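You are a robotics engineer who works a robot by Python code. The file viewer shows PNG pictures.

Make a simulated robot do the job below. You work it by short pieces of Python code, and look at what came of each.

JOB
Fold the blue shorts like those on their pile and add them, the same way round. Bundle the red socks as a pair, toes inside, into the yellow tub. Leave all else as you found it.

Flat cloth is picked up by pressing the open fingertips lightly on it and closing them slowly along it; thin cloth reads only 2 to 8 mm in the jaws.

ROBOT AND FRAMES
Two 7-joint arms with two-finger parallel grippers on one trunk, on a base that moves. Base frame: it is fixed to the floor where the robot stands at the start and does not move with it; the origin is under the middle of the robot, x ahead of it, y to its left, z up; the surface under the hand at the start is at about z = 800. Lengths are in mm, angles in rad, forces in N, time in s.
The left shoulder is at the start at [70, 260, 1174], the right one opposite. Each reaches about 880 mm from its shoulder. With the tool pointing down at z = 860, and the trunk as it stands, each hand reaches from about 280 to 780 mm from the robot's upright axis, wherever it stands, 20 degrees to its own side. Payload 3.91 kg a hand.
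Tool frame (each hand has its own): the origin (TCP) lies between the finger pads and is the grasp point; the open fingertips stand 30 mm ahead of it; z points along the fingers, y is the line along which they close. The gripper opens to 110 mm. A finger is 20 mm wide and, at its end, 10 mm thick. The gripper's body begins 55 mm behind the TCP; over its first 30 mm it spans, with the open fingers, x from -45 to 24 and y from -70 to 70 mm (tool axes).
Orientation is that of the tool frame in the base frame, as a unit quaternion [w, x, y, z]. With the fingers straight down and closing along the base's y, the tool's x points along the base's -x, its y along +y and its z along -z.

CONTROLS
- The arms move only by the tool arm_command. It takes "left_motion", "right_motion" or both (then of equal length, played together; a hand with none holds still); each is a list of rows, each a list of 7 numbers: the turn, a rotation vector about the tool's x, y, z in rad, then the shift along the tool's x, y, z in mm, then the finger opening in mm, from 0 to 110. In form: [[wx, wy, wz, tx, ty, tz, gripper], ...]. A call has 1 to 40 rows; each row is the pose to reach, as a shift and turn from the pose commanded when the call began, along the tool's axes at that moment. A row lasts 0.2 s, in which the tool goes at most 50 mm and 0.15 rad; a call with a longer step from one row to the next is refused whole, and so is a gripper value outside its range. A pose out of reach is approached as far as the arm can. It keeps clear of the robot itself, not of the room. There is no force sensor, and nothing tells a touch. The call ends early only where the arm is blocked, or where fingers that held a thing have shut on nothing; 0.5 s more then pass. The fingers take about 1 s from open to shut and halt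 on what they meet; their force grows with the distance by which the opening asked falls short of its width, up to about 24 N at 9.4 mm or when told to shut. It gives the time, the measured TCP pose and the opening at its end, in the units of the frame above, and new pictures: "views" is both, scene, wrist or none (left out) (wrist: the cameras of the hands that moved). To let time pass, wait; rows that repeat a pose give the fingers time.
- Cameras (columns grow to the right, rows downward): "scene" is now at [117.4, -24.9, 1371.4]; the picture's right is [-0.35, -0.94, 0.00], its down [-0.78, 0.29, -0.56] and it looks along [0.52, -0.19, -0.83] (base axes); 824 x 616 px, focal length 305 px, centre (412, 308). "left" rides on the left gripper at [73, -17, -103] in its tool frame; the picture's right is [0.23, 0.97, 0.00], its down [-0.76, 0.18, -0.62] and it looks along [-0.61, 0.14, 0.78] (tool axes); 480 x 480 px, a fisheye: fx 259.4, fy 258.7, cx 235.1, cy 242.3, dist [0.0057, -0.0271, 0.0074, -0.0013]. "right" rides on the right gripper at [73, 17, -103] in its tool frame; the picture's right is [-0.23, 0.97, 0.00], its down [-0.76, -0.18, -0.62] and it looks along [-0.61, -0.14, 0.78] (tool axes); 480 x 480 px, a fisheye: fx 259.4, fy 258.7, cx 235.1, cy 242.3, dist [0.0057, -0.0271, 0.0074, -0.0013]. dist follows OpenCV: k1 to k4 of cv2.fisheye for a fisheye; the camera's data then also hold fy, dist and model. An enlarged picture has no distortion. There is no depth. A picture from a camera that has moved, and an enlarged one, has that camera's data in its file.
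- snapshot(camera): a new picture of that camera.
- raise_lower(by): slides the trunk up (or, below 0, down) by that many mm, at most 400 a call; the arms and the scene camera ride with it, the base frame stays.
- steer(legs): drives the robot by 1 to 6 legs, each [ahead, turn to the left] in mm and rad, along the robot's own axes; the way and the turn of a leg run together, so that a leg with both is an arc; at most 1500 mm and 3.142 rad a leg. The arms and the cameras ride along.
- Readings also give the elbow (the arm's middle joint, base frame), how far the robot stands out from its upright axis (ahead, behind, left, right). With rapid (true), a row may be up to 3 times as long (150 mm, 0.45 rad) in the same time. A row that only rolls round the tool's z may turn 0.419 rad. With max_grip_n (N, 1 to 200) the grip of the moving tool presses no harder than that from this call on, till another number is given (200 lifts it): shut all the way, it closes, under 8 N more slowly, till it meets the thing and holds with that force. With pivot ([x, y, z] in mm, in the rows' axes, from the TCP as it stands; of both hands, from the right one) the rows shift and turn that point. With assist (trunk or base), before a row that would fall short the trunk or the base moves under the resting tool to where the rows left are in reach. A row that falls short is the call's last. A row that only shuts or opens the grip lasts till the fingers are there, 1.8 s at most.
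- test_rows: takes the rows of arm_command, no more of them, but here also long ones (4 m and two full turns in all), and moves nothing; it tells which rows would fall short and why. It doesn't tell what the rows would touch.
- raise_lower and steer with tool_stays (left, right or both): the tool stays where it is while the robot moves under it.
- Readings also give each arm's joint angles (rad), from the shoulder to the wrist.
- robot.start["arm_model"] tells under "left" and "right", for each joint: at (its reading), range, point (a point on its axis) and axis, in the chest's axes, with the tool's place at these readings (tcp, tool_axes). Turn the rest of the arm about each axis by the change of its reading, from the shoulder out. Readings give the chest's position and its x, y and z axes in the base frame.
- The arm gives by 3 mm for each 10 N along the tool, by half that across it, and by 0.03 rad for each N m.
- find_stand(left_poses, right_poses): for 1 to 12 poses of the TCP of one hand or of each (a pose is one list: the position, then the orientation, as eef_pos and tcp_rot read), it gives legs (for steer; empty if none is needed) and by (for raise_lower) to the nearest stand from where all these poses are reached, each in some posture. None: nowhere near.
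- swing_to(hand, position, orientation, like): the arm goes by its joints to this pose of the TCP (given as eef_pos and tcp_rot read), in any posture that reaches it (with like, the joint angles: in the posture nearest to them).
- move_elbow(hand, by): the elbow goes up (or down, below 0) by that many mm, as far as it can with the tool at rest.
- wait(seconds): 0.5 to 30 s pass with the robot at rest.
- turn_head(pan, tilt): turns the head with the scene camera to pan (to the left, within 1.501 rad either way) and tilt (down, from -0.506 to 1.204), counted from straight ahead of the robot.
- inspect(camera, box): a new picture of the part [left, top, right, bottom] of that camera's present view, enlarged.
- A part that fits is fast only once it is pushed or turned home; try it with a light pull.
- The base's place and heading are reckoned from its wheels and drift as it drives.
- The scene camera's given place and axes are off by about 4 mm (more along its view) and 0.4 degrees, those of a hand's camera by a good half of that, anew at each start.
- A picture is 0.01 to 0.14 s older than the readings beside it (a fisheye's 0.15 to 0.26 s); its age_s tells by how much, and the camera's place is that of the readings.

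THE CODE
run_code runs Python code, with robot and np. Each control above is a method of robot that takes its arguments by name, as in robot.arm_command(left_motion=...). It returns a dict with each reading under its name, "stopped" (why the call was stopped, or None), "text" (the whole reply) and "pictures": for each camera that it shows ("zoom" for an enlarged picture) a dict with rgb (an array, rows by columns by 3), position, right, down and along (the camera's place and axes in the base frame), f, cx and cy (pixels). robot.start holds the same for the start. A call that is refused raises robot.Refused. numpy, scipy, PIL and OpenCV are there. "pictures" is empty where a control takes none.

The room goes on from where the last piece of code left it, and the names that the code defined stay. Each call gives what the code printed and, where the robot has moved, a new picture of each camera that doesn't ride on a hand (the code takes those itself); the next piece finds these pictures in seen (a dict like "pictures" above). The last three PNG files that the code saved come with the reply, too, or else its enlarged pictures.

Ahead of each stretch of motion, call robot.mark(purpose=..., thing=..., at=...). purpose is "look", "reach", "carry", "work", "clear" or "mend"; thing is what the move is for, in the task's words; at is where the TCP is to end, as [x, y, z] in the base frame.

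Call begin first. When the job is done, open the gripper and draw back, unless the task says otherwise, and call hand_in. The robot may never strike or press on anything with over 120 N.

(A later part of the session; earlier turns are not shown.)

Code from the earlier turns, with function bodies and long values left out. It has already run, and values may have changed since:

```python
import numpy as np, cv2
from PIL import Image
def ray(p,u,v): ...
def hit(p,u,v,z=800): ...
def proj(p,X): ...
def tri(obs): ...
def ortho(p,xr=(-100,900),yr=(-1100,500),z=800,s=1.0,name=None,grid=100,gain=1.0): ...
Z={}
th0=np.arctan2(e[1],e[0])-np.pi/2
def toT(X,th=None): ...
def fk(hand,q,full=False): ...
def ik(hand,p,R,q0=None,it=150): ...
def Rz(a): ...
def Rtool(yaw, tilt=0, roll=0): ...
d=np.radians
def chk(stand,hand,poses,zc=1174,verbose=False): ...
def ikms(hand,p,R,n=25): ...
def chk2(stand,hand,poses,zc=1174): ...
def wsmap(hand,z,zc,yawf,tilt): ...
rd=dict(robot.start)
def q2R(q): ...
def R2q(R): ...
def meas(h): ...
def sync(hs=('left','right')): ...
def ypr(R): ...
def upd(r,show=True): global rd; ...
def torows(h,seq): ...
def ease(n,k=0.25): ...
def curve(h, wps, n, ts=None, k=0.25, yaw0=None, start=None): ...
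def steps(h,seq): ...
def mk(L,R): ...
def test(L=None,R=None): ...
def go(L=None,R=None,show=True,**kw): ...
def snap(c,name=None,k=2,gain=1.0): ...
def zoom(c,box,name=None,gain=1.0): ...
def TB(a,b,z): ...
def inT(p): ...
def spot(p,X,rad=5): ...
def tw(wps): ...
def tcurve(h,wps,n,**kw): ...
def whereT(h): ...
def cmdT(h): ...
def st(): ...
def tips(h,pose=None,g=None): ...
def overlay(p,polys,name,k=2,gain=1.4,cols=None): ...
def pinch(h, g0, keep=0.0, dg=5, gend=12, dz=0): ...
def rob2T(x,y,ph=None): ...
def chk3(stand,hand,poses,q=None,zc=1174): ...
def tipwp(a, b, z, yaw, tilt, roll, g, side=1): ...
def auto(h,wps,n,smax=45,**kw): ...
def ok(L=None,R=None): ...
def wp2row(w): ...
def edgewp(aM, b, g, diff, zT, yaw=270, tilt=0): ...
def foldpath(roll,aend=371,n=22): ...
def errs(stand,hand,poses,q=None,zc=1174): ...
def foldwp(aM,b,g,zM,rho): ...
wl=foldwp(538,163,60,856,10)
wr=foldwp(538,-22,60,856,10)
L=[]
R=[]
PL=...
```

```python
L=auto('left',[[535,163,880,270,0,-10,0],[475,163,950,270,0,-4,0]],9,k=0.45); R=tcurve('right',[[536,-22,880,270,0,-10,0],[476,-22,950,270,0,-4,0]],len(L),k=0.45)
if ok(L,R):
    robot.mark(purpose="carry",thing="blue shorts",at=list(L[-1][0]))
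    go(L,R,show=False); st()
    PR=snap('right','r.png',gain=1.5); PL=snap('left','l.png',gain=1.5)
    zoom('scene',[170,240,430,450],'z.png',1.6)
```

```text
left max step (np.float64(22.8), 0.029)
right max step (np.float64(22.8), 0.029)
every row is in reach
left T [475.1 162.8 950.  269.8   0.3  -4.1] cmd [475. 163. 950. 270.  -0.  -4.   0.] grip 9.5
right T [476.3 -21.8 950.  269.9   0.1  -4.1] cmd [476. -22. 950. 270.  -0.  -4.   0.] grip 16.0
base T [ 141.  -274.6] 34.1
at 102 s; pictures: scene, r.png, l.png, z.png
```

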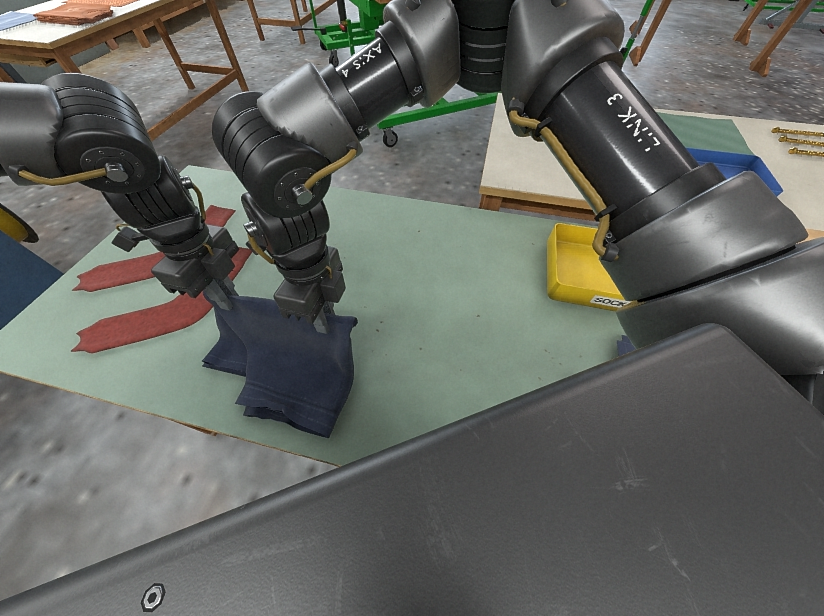

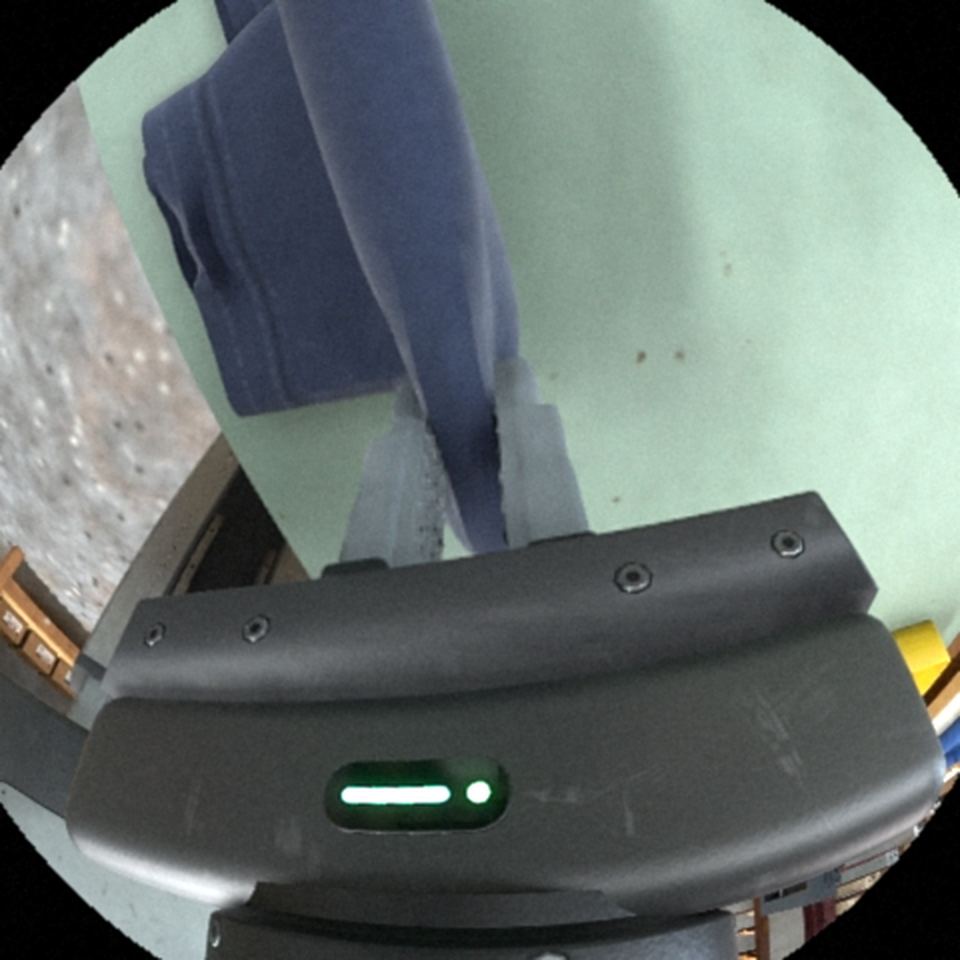

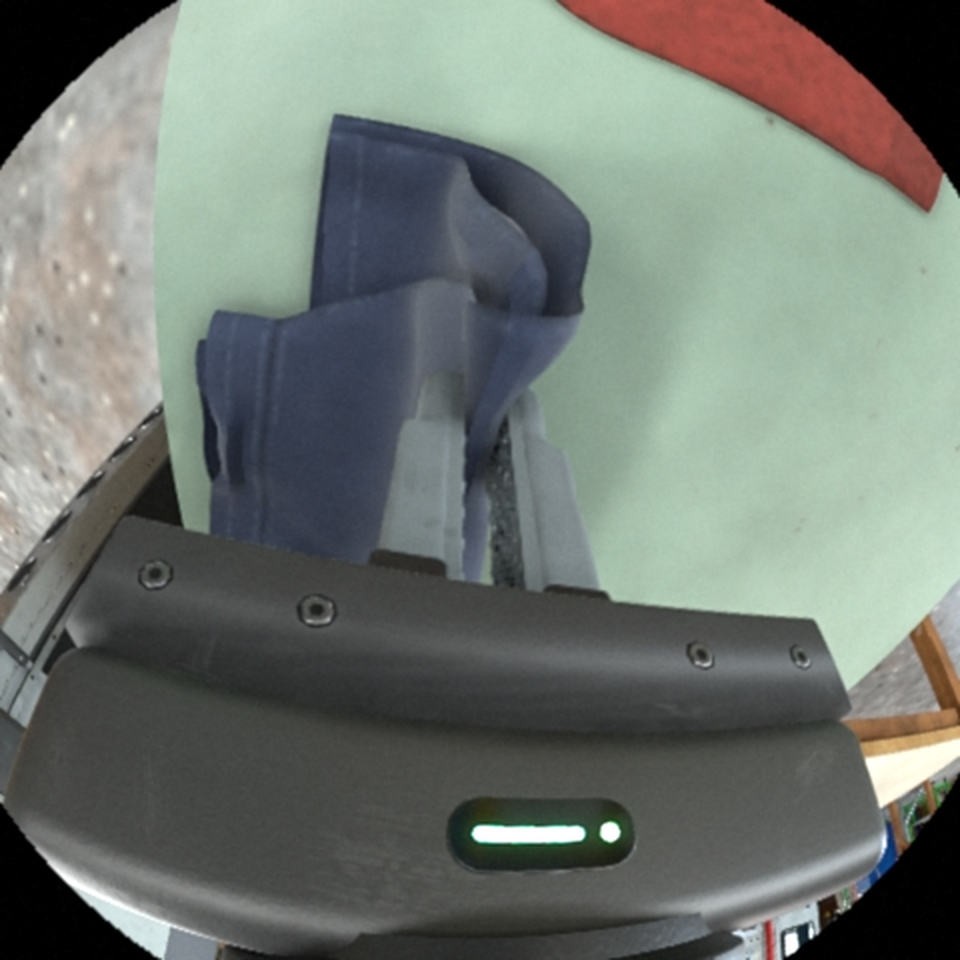

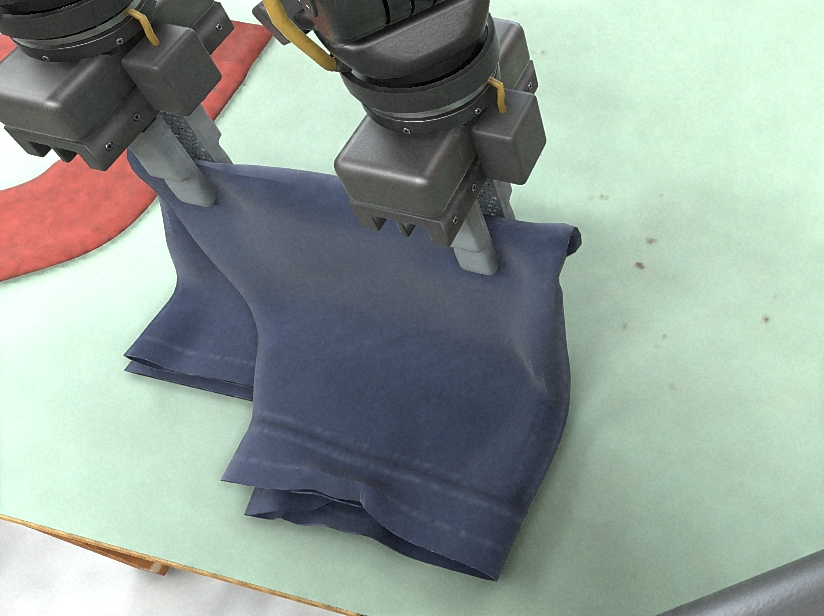

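```python
r=robot.snapshot(camera='left'); upd(r,False); st()
Z['l']=zoom('left',[150,50,320,220],'z1.png',2.0)
zoom('scene',[190,280,280,380],'z2.png',2.0);
```

```text
left T [475.1 162.8 950.  269.8   0.3  -4.1] cmd [475. 163. 950. 270.  -0.  -4.   0.] grip 9.5
right T [476.3 -21.8 950.  269.9   0.1  -4.1] cmd [476. -22. 950. 270.  -0.  -4.   0.] grip 16.0
base T [ 141.  -274.6] 34.1
at 102 s; pictures: z1.png, z2.png
```

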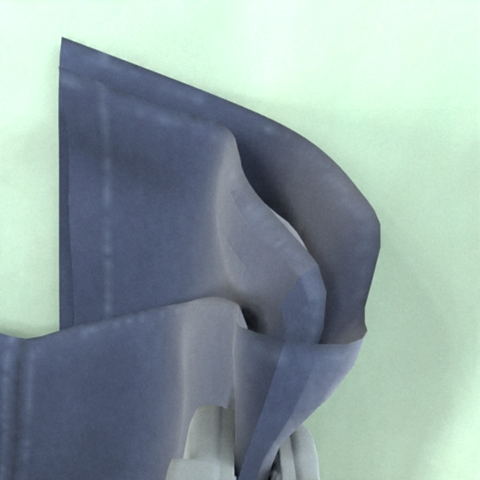

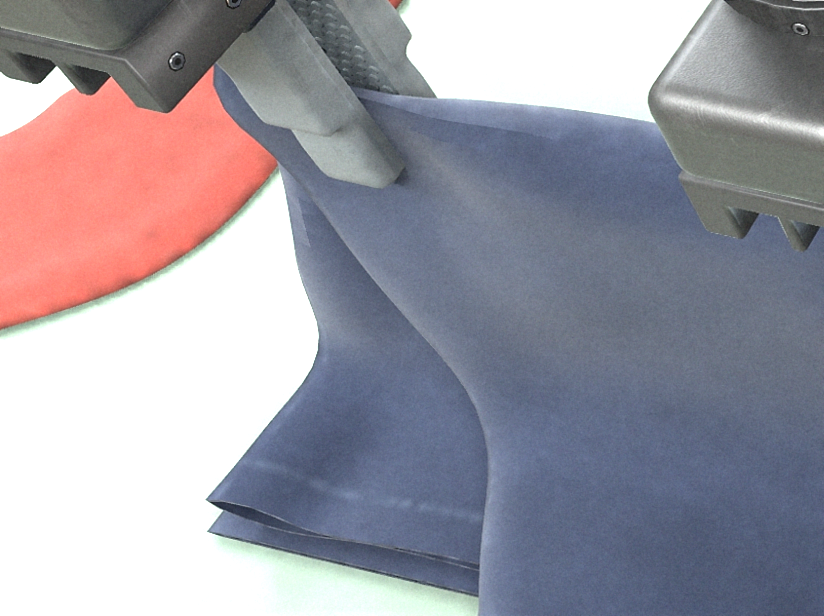

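```python
L=auto('left',[[410,163,1010,270,0,0,0],[372,163,1065,270,0,0,0],[365,163,1112,270,0,0,0]],13,k=0.35); R=tcurve('right',[[411,-22,1010,270,0,0,0],[373,-22,1065,270,0,0,0],[366,-22,1112,270,0,0,0]],len(L),k=0.35)
if ok(L,R):
    robot.mark(purpose="carry",thing="blue shorts",at=list(L[-1][0]))
    go(L,R,show=False); st()
    PR=snap('right','r.png',gain=1.5); PL=snap('left','l.png',gain=1.5)
```

```text
left max step (np.float64(22.0), 0.018)
right max step (np.float64(22.0), 0.018)
every row is in reach
left T [ 364.8  163.1 1111.9  270.1    0.1    0.1] cmd [ 365.  163. 1112.  270.   -0.    0.    0.] grip 9.5
right T [ 366.4  -21.7 1112.3  269.9   -0.    -0.3] cmd [ 366.  -22. 1112.  270.   -0.    0.    0.] grip 16.0
base T [ 141.  -274.6] 34.1
at 107 s; pictures: scene, r.png, l.png
```

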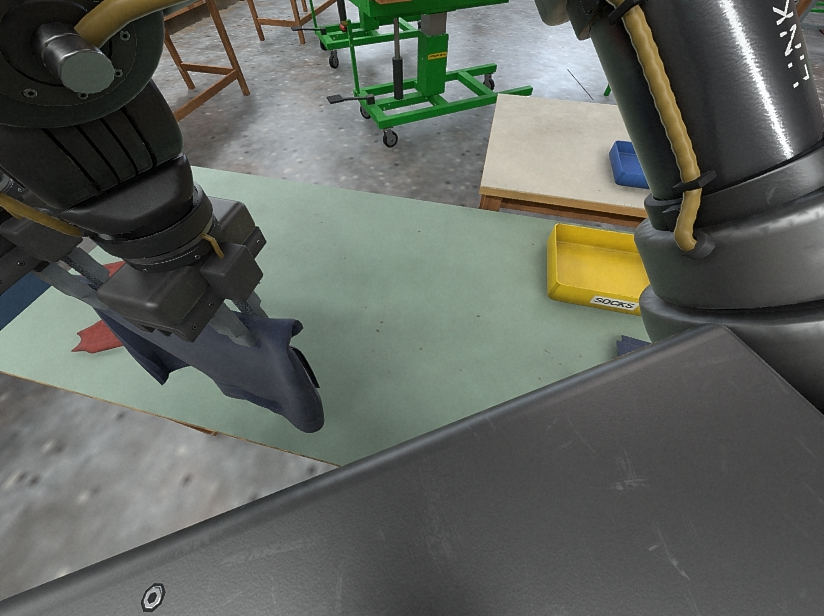

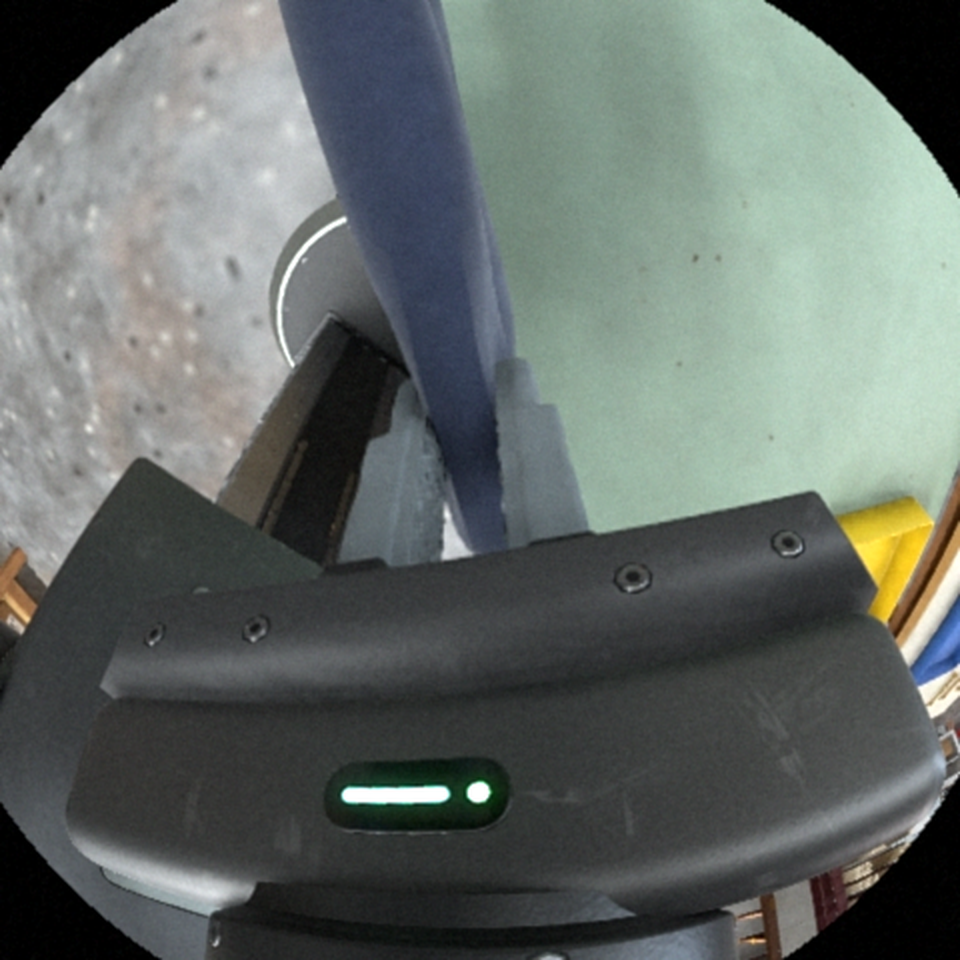

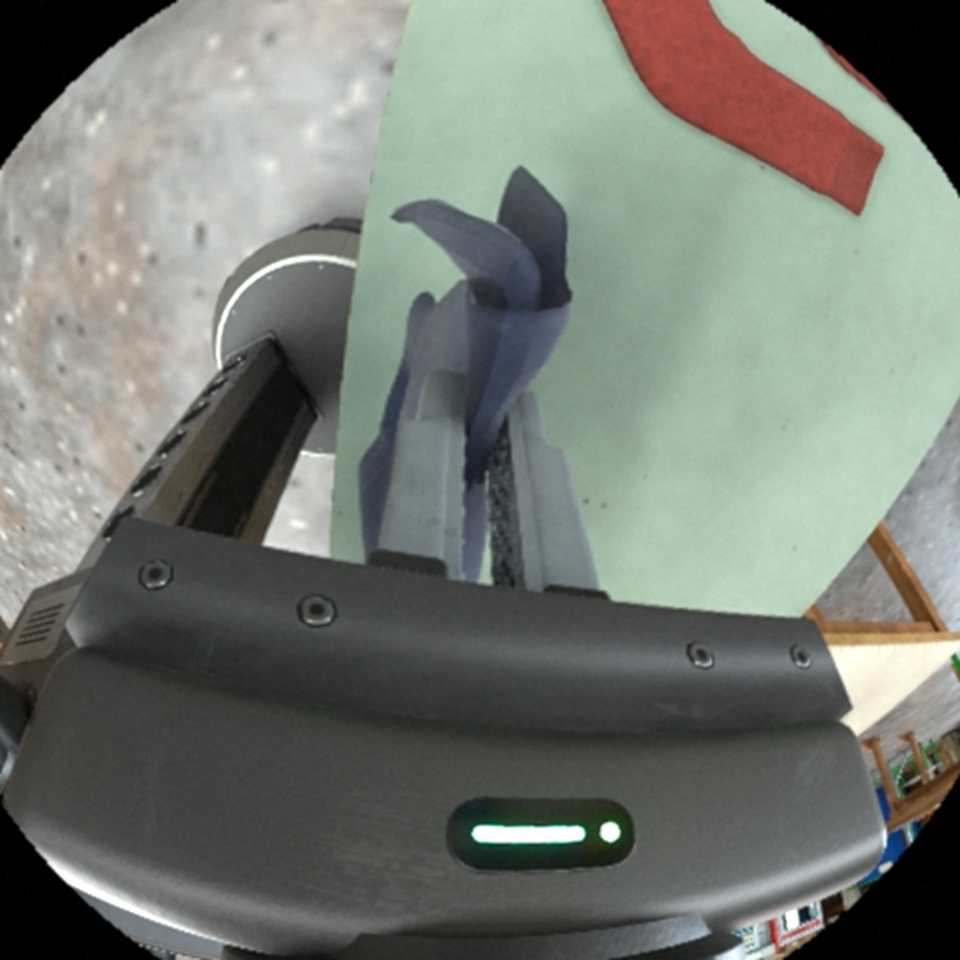

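```python
robot.mark(purpose="carry",thing="blue shorts",at=list(TB(579,-499,1112)))
r=robot.steer(legs=[[0,float(d(-90))]]); upd(r,False); sync(); st()
S8=r['pictures']['scene']
PR=snap('right','r.png',gain=1.5); PL=snap('left','l.png',gain=1.5)
ortho(inT(S8),xr=(250,750),yr=(-950,-350),z=835,s=1.6,name='o.png',gain=1.5,grid=50);
```

```text
left T [ 585.  -485.9 1111.9  181.6    0.3    0.1] cmd [ 585.  -485.9 1111.9  181.6    0.3    0.1    0. ] grip 8.7
right T [ 400.5 -491.5 1112.   181.1   -0.2   -0.2] cmd [ 400.5 -491.5 1112.   181.1   -0.2   -0.2    0. ] grip 10.3
base T [ 146.6 -274.4] -54.3
at 114 s; pictures: scene, r.png, l.png, o.png
```

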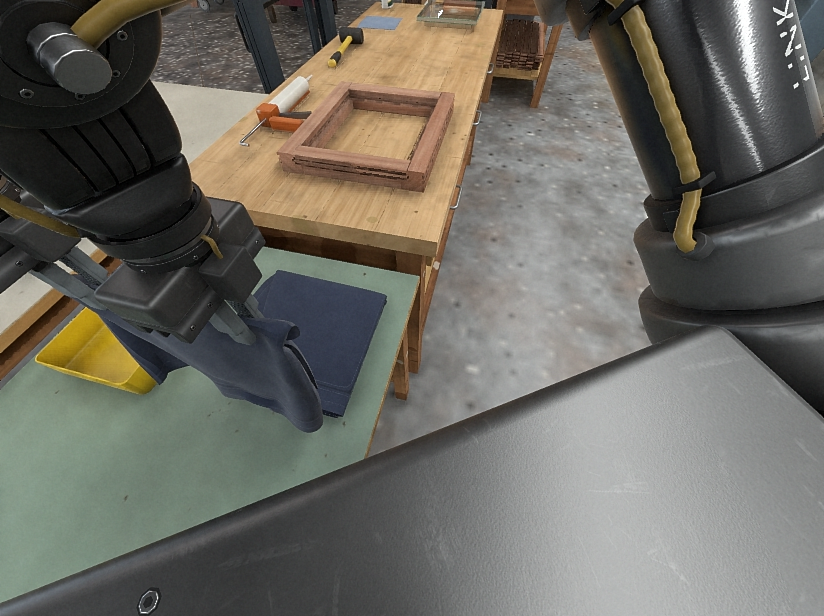

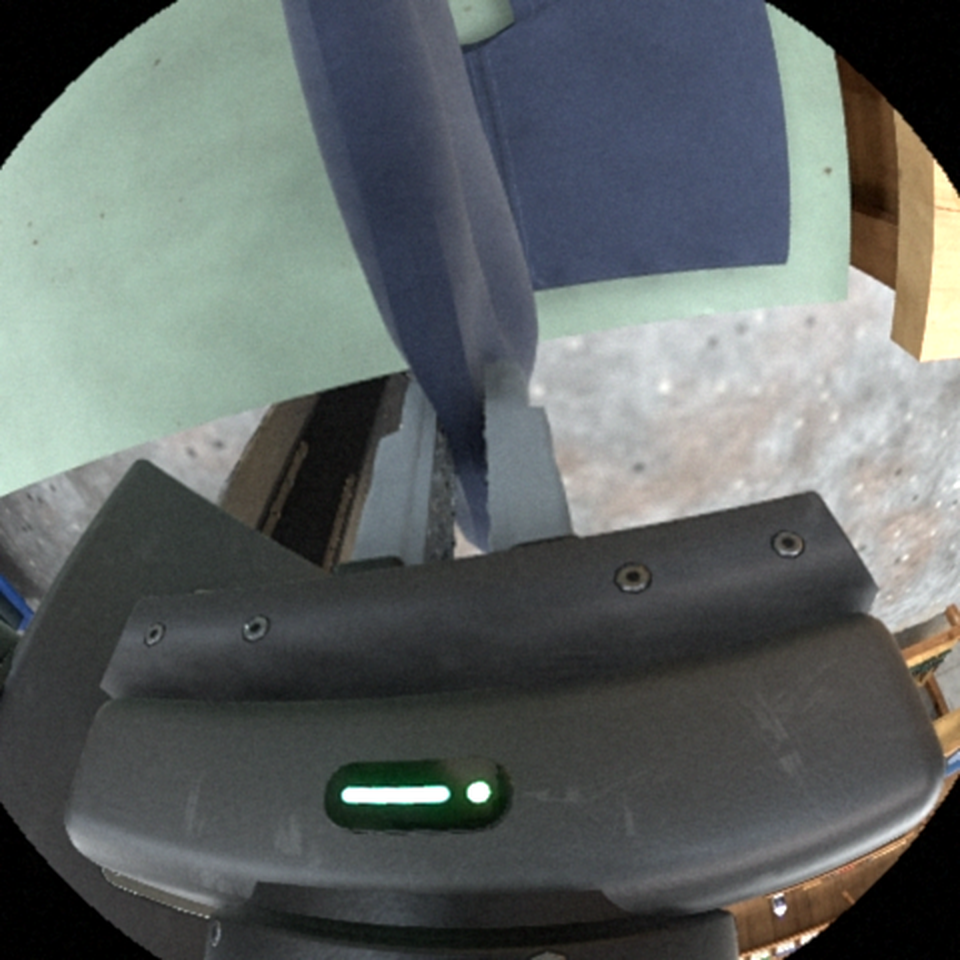

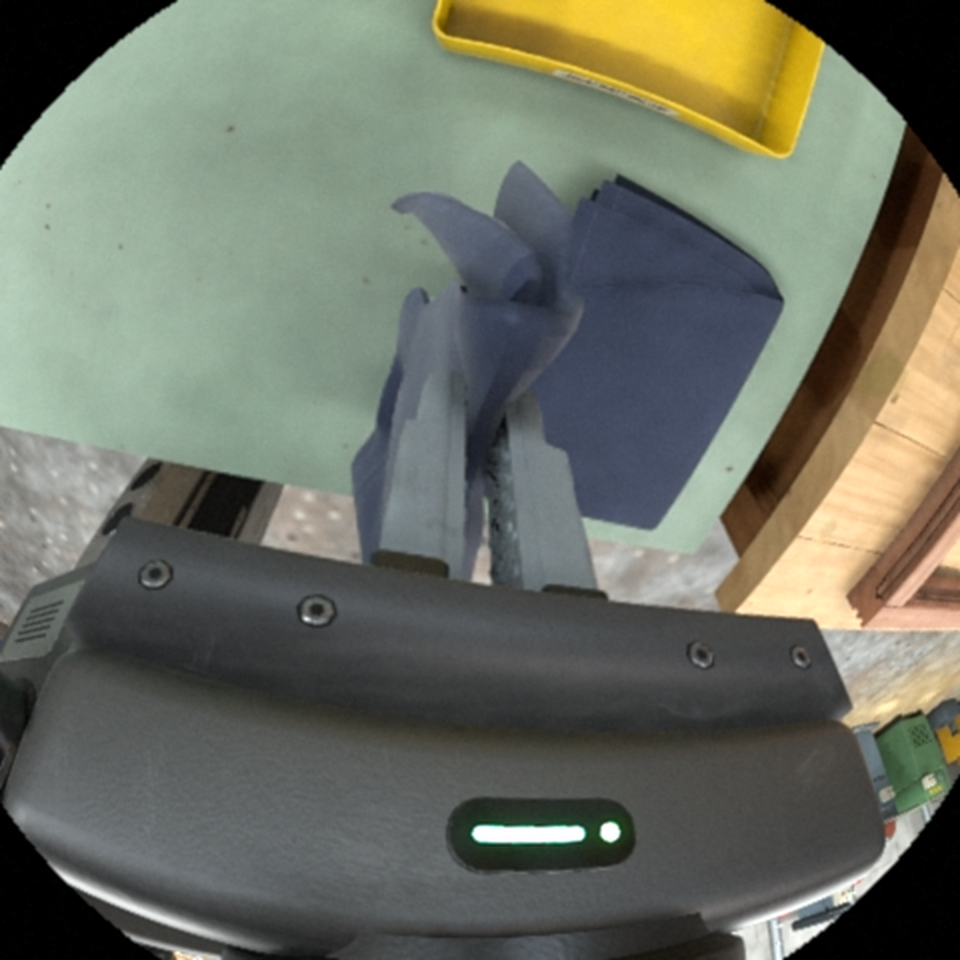

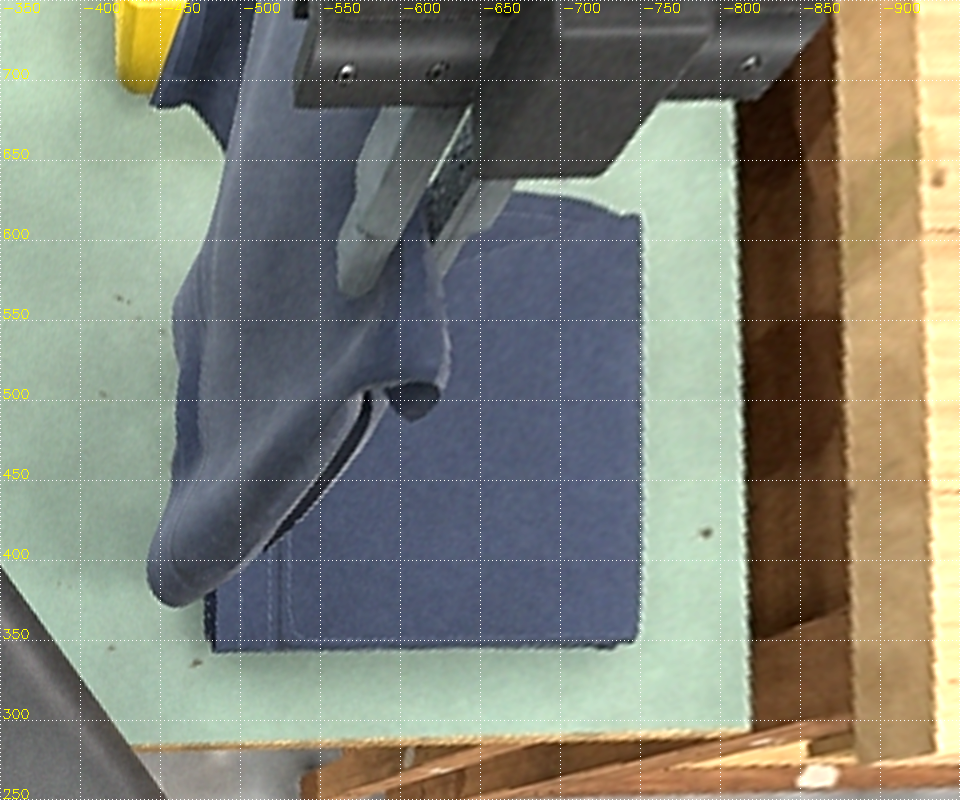

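```python
X,res=tri([(S8,386,294.5),(PR,787/2,263/2),(PL,655/2,528/2)]); print('pile fold corner',toT(X),X[2],res)
X,res=tri([(S8,279,270),(PL,783/2,300/2)]); print('pile far corner',toT(X),X[2],res)
X,res=tri([(S8,438,243),(PR,920/2,360/2),(PL,738/2,630/2)]); print('bench corner',toT(X),X[2],res)
print('hem corners',toT(hit(PL,260,81.5,920)),toT(hit(PL,196,104,925)))
def laywp(a,bM,zM,rho,g=10): 
    w=tipwp(a,bM,zM,180,0,-rho,g,side=-1); w[6]=0; return w
def laypath(a,rho=10,bend=-703):
    return [laywp(a,-494,1050,0),laywp(a,-520,1000,0),laywp(a,-587,953,rho*0.4),laywp(a,-657,895,rho*0.8),laywp(a,bend,851,rho)]
ts=[0.1,0.27,0.52,0.8,1]
for rho in (10,5,0):
    L=tcurve('left',laypath(580,rho),22,k=0.2,ts=ts); R=tcurve('right',laypath(395,rho),22,k=0.2,ts=ts)
    print(rho); 
    if ok(L,R): break
```

```text
pile fold corner [ 351.55 -751.03] 830.4062337743424 [0.3 1.5 1.2]
pile far corner [ 621.84 -759.72] 820.4269350325818 [0.1 0.1]
bench corner [ 271.02 -893.96] 883.7653593236383 [ 8.3  6.2 14.3]
hem corners [ 649.24 -497.08] [ 607.76 -436.75]
10
left max step (np.float64(18.6), 0.02)
right max step (np.float64(18.6), 0.02)
every row is in reach
at 114 s; pictures: scene
```

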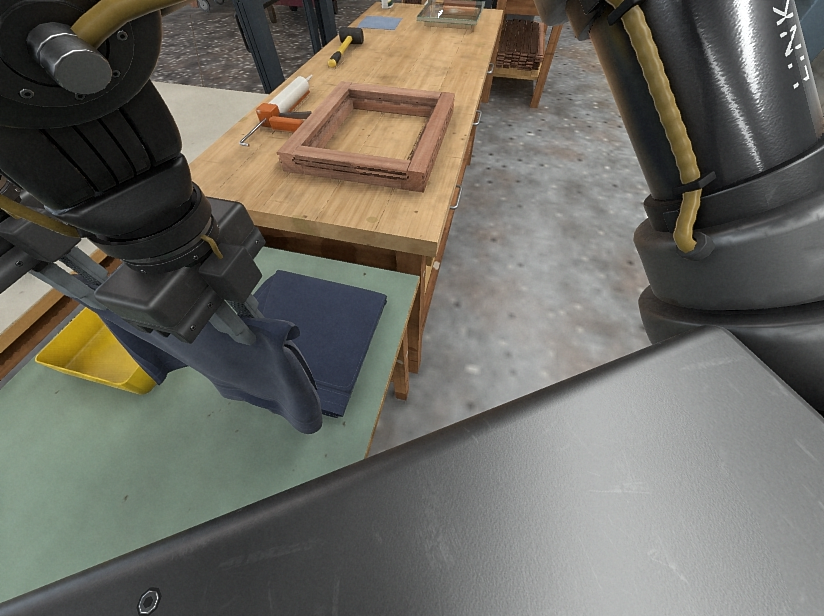

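```python
L=tcurve('left',laypath(582,10,-706),22,k=0.2,ts=ts); R=tcurve('right',laypath(397,10,-705),22,k=0.2,ts=ts)
if ok(L,R):
    robot.mark(purpose="carry",thing="blue shorts",at=list(L[-1][0]))
    go(L,R,show=False); st()
    PR=snap('right','r.png',gain=1.5); PL=snap('left','l.png',gain=1.5)
    Z['h']=zoom('scene',[190,250,420,440],'z.png',1.6)
```

```text
left max step (np.float64(18.6), 0.02)
right max step (np.float64(18.6), 0.02)
every row is in reach
left T [ 581.8 -715.5  879.9  179.9    0.2  -10.3] cmd [ 582.  -716.1  879.7  180.    -0.   -10.     0. ] grip 8.7
right T [ 396.9 -714.5  880.   180.    -0.5  -10.1] cmd [ 397.  -715.1  879.7  180.    -0.   -10.     0. ] grip 9.5
base T [ 146.5 -274.5] -54.3
at 119 s; pictures: scene, r.png, l.png, z.png
```

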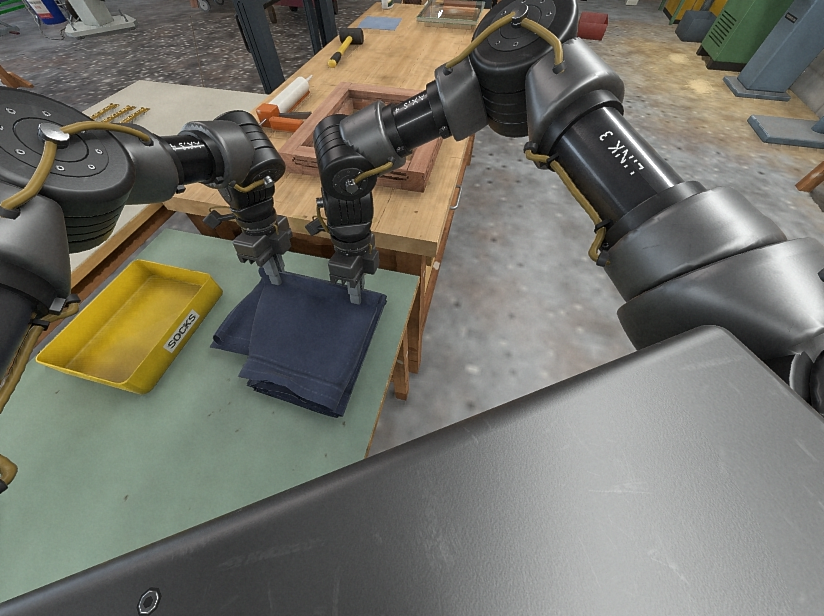

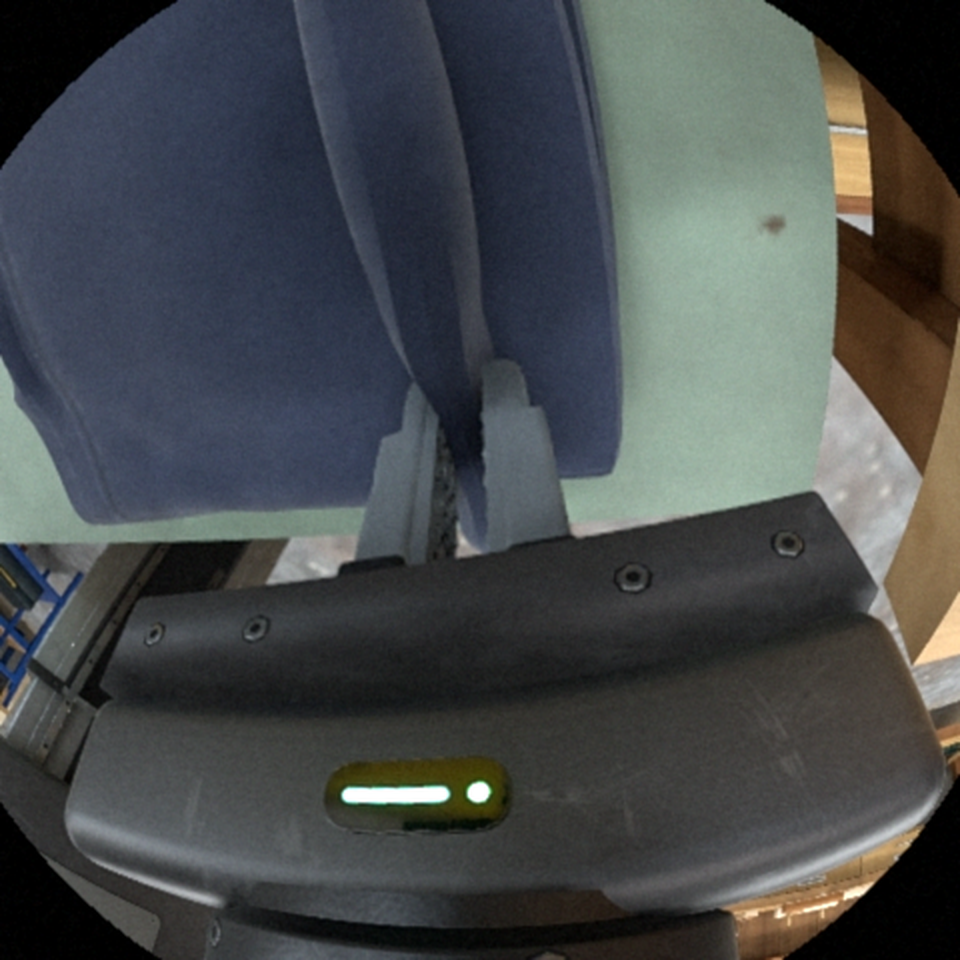

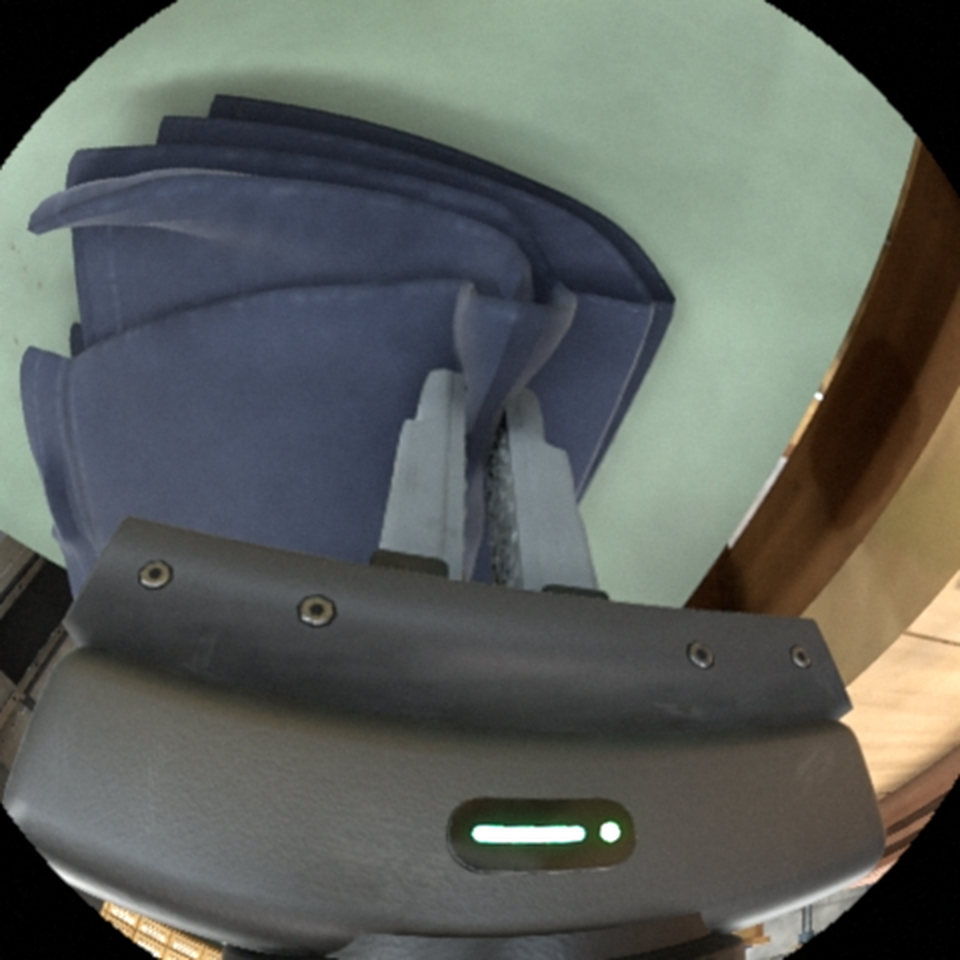

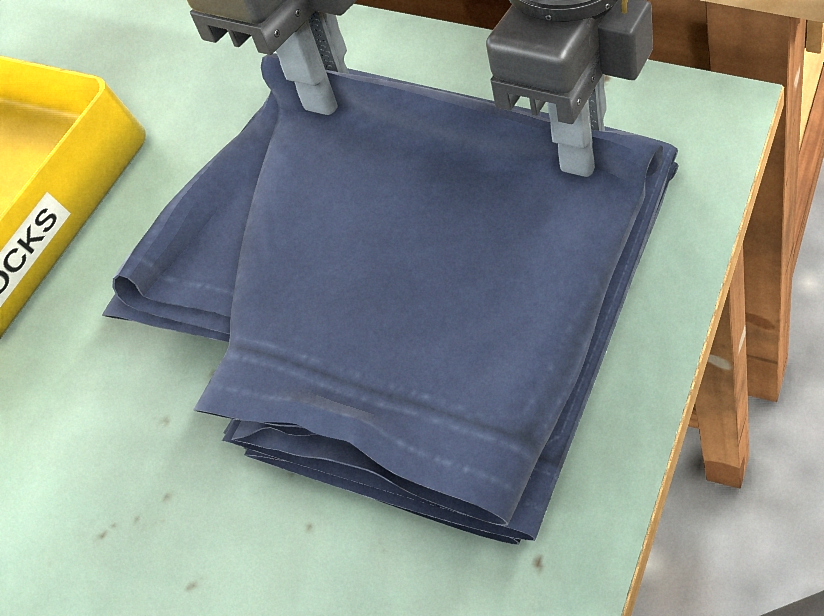

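```python
a=ortho(inT(Z['h']),xr=(300,700),yr=(-800,-430),z=852,s=1.9,gain=1.6,grid=50)
b=ortho(inT(S8),xr=(300,700),yr=(-800,-430),z=833,s=1.9,gain=1.6,grid=50)
Image.fromarray(np.hstack([a,b])).save('o.png')
for nm,o in [('my hem lower',[(Z['h'],103,315),(PL,73/2,152/2)]),('my waist outer',[(Z['h'],195,410),(PL,28/2,347/2)]),('my waist inner',[(Z['h'],507,523),(PR,88/2,521/2)])]:
    X,res=tri(o); print(nm,toT(X),X[2].round(1),res)
print('pile hems',[toT(hit(PL,u/2,v/2,z)) for u,v,z in [(163,117,819),(216,96,803)]])
```

```text
my hem lower [ 641.81 -535.05] 837.1 [0.9 0.9]
my waist outer [ 550.12 -496.09] 842.8 [0.4 0.4]
my waist inner [ 357.36 -481.29] 853.1 [4.5 4.5]
pile hems [array([ 653.01, -568.63]), array([ 661.06, -581.79])]
at 119 s; pictures: o.png
```

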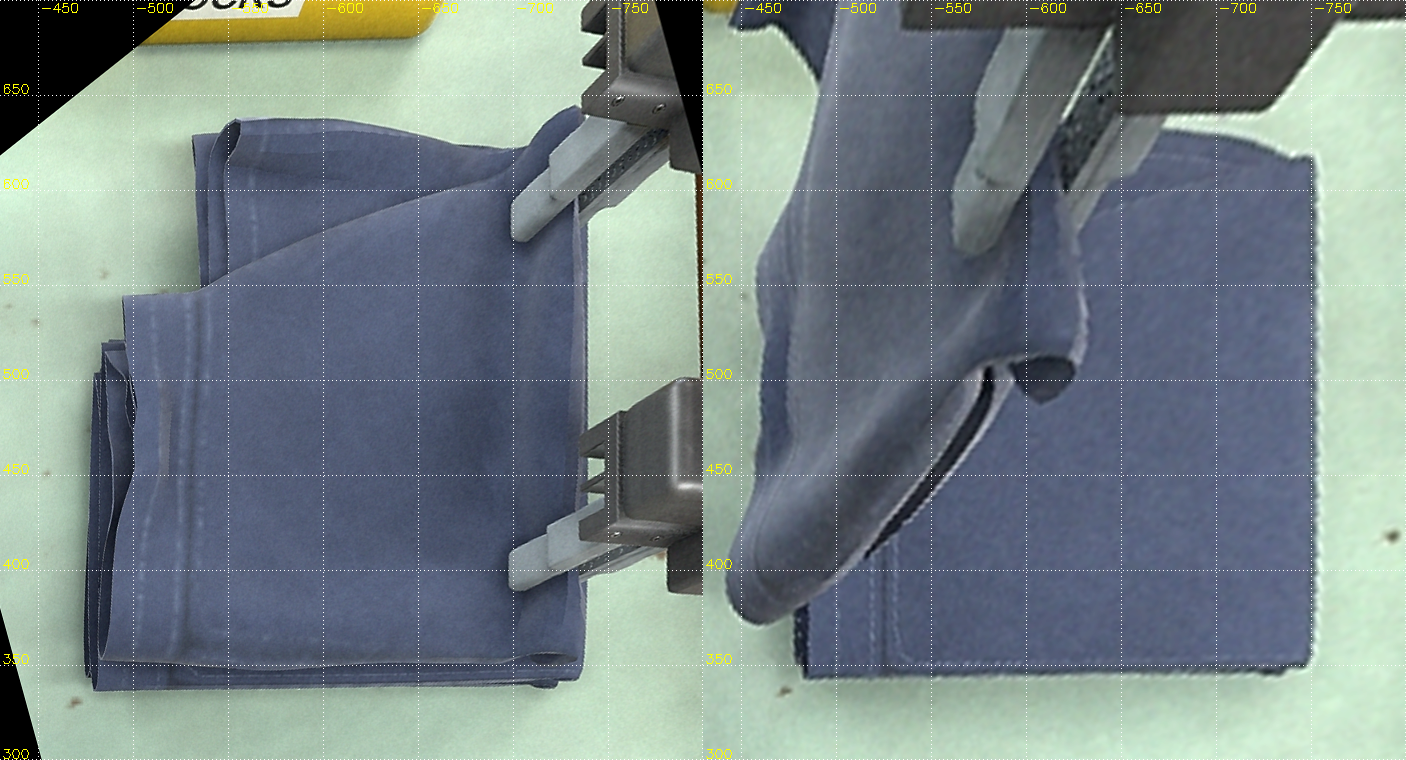

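```python
def relwp(a,bM,zM,rho,g,tilt=0): return tipwp(a,bM,zM,180,tilt,-rho,g,side=-1)
L=[];R=[]
for g,rho,bM,zM in [(18,9,-707,851),(28,7,-708,852),(38,5,-709,853),(48,2,-710,855),(54,0,-711,857)]:
    L.append(wp2row(relwp(582,bM,zM,rho,g))); R.append(wp2row(relwp(397,bM+1,zM,rho,g)))
if ok(L,R):
    robot.mark(purpose="clear",thing="blue shorts",at=list(L[-1][0]))
    go(L,R,show=False); st()
    PR=snap('right','r.png',gain=1.6); PL=snap('left','l.png',gain=1.6)
    Z['h']=zoom('scene',[190,250,420,440],'z.png',1.6)
```

```text
left max step (np.float64(5.4), 0.052)
right max step (np.float64(5.4), 0.052)
every row is in reach
left T [ 582.3 -738.2  886.6  180.    -0.1   -0.1] cmd [ 582. -738.  887.  180.   -0.    0.   54.] grip 54.0
right T [ 396.8 -737.8  887.2  180.    -0.2   -0.2] cmd [ 397. -737.  887.  180.   -0.    0.   54.] grip 54.0
base T [ 146.6 -274.4] -54.3
at 121 s; pictures: scene, r.png, l.png, z.png
```

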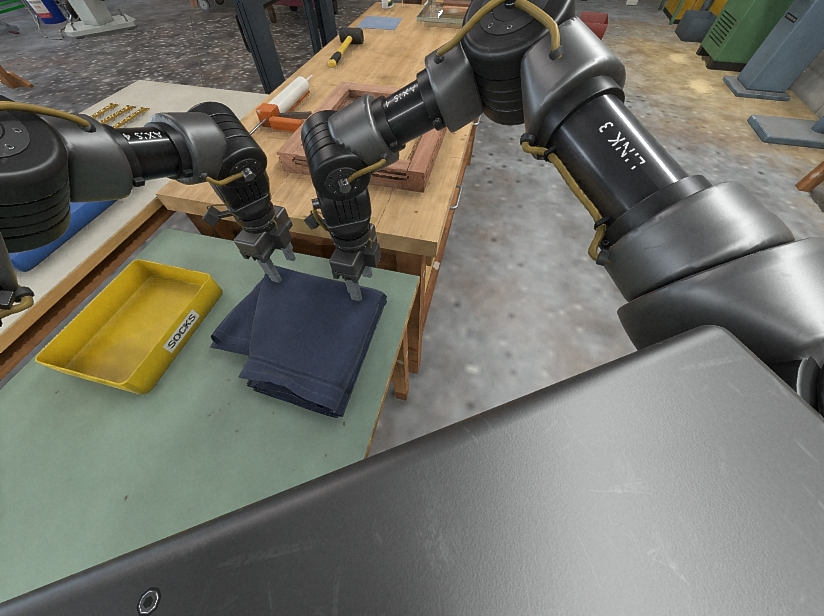

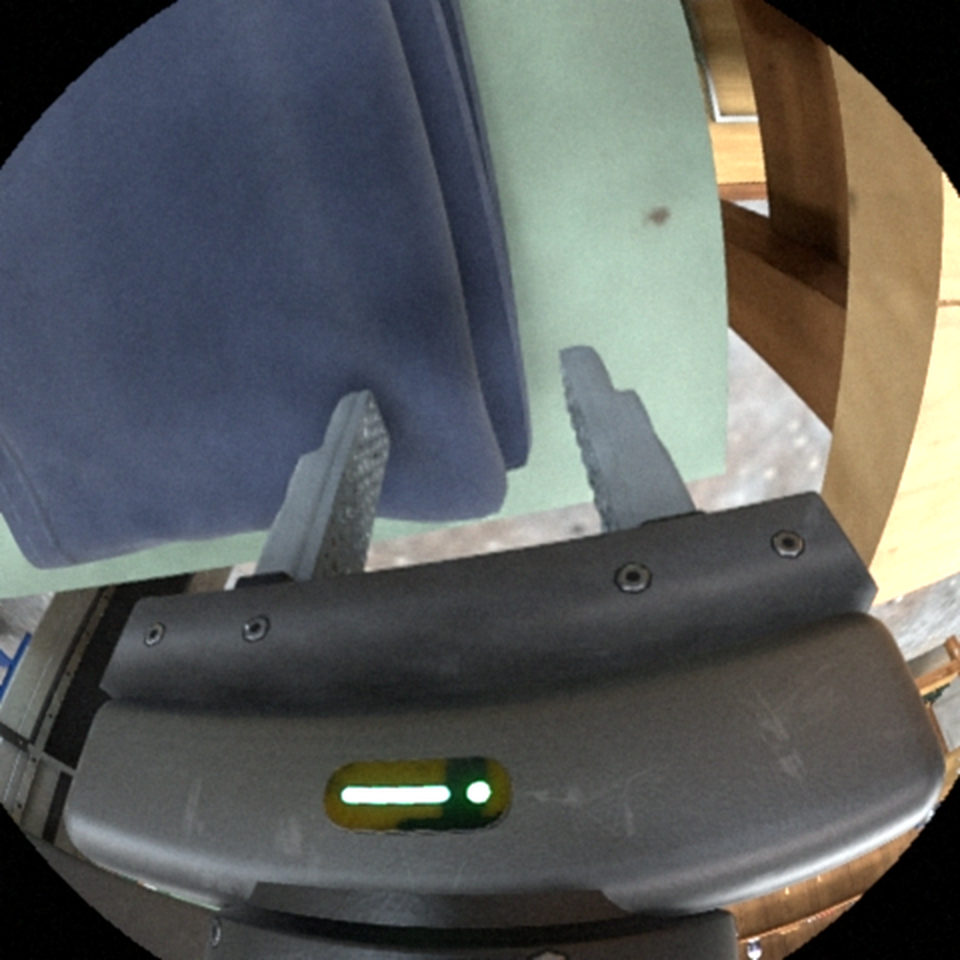

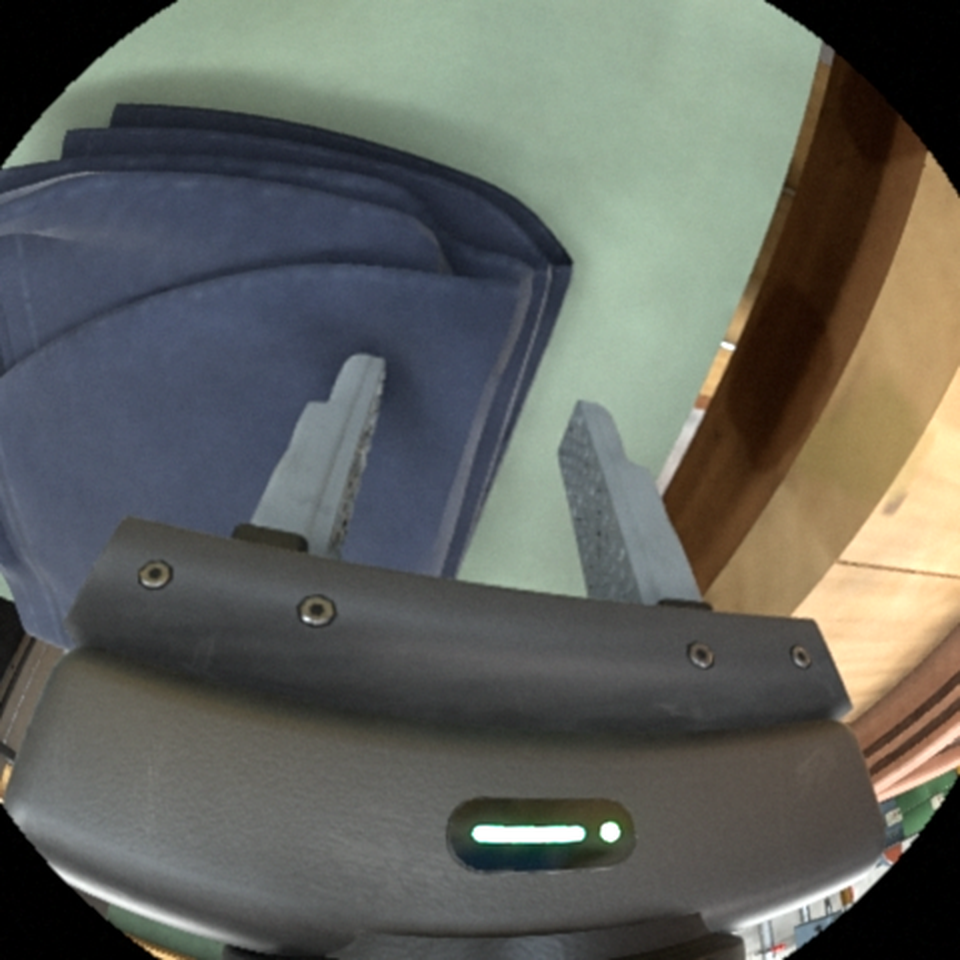

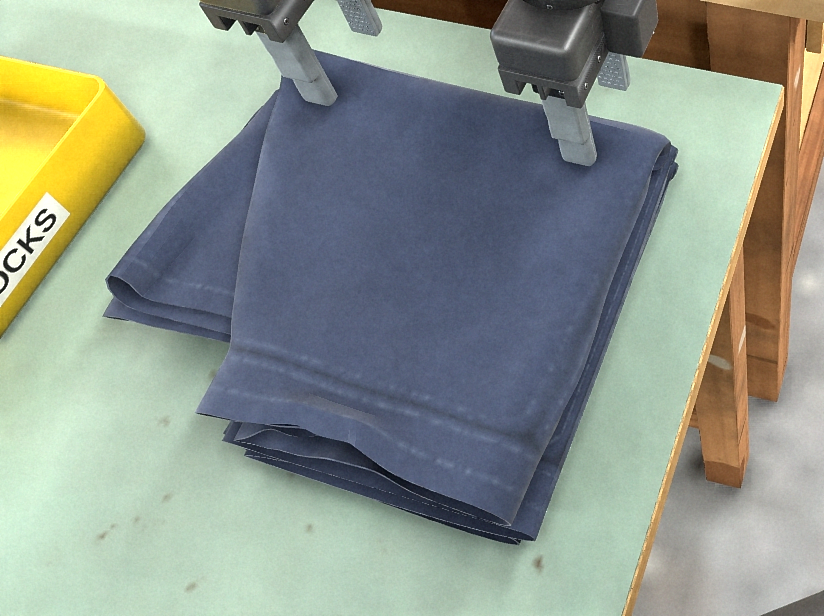

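```python
ph=np.degrees(rd['robot x, y, heading'][2]-th0)
la,lb=rob2T(440,230); ra,rb=rob2T(480,-310)
L=auto('left',[[582,-733,935,178,0,0,54],[la,lb,1020,187+ph,0,0,44]],14,k=0.25,ts=[0.25,1])
R=tcurve('right',[[397,-735,940,180,0,0,54],[ra,rb,1020,245+ph,0,0,44]],len(L),k=0.25,ts=[0.25,1])
print(la,lb,ra,rb)
if ok(L,R):
    robot.mark(purpose="clear",thing="blue shorts",at=list(L[-1][0]))
    go(L,R,show=False); st()
    PL=snap('left','l.png',gain=1.6); PR=snap('right','r.png',gain=1.6)
    Z['h']=zoom('scene',[190,250,420,440],'z.png',1.6)
```

```text
590.3241374675042 -497.20170155491905 175.3881089922267 -845.0926216335604
left max step (np.float64(39.1), 0.124)
right max step (np.float64(41.9), 0.031)
every row is in reach
left T [ 590.3 -497.  1019.9  132.7    0.1   -0.1] cmd [ 590.3 -497.2 1020.   132.7   -0.     0.    44. ] grip 44.1
right T [ 174.7 -845.2 1019.5  190.8   -0.2    0.1] cmd [ 175.4 -845.1 1020.   190.7   -0.     0.    44. ] grip 46.0
base T [ 146.6 -274.4] -54.3
at 124 s; pictures: scene, l.png, r.png, z.png
```

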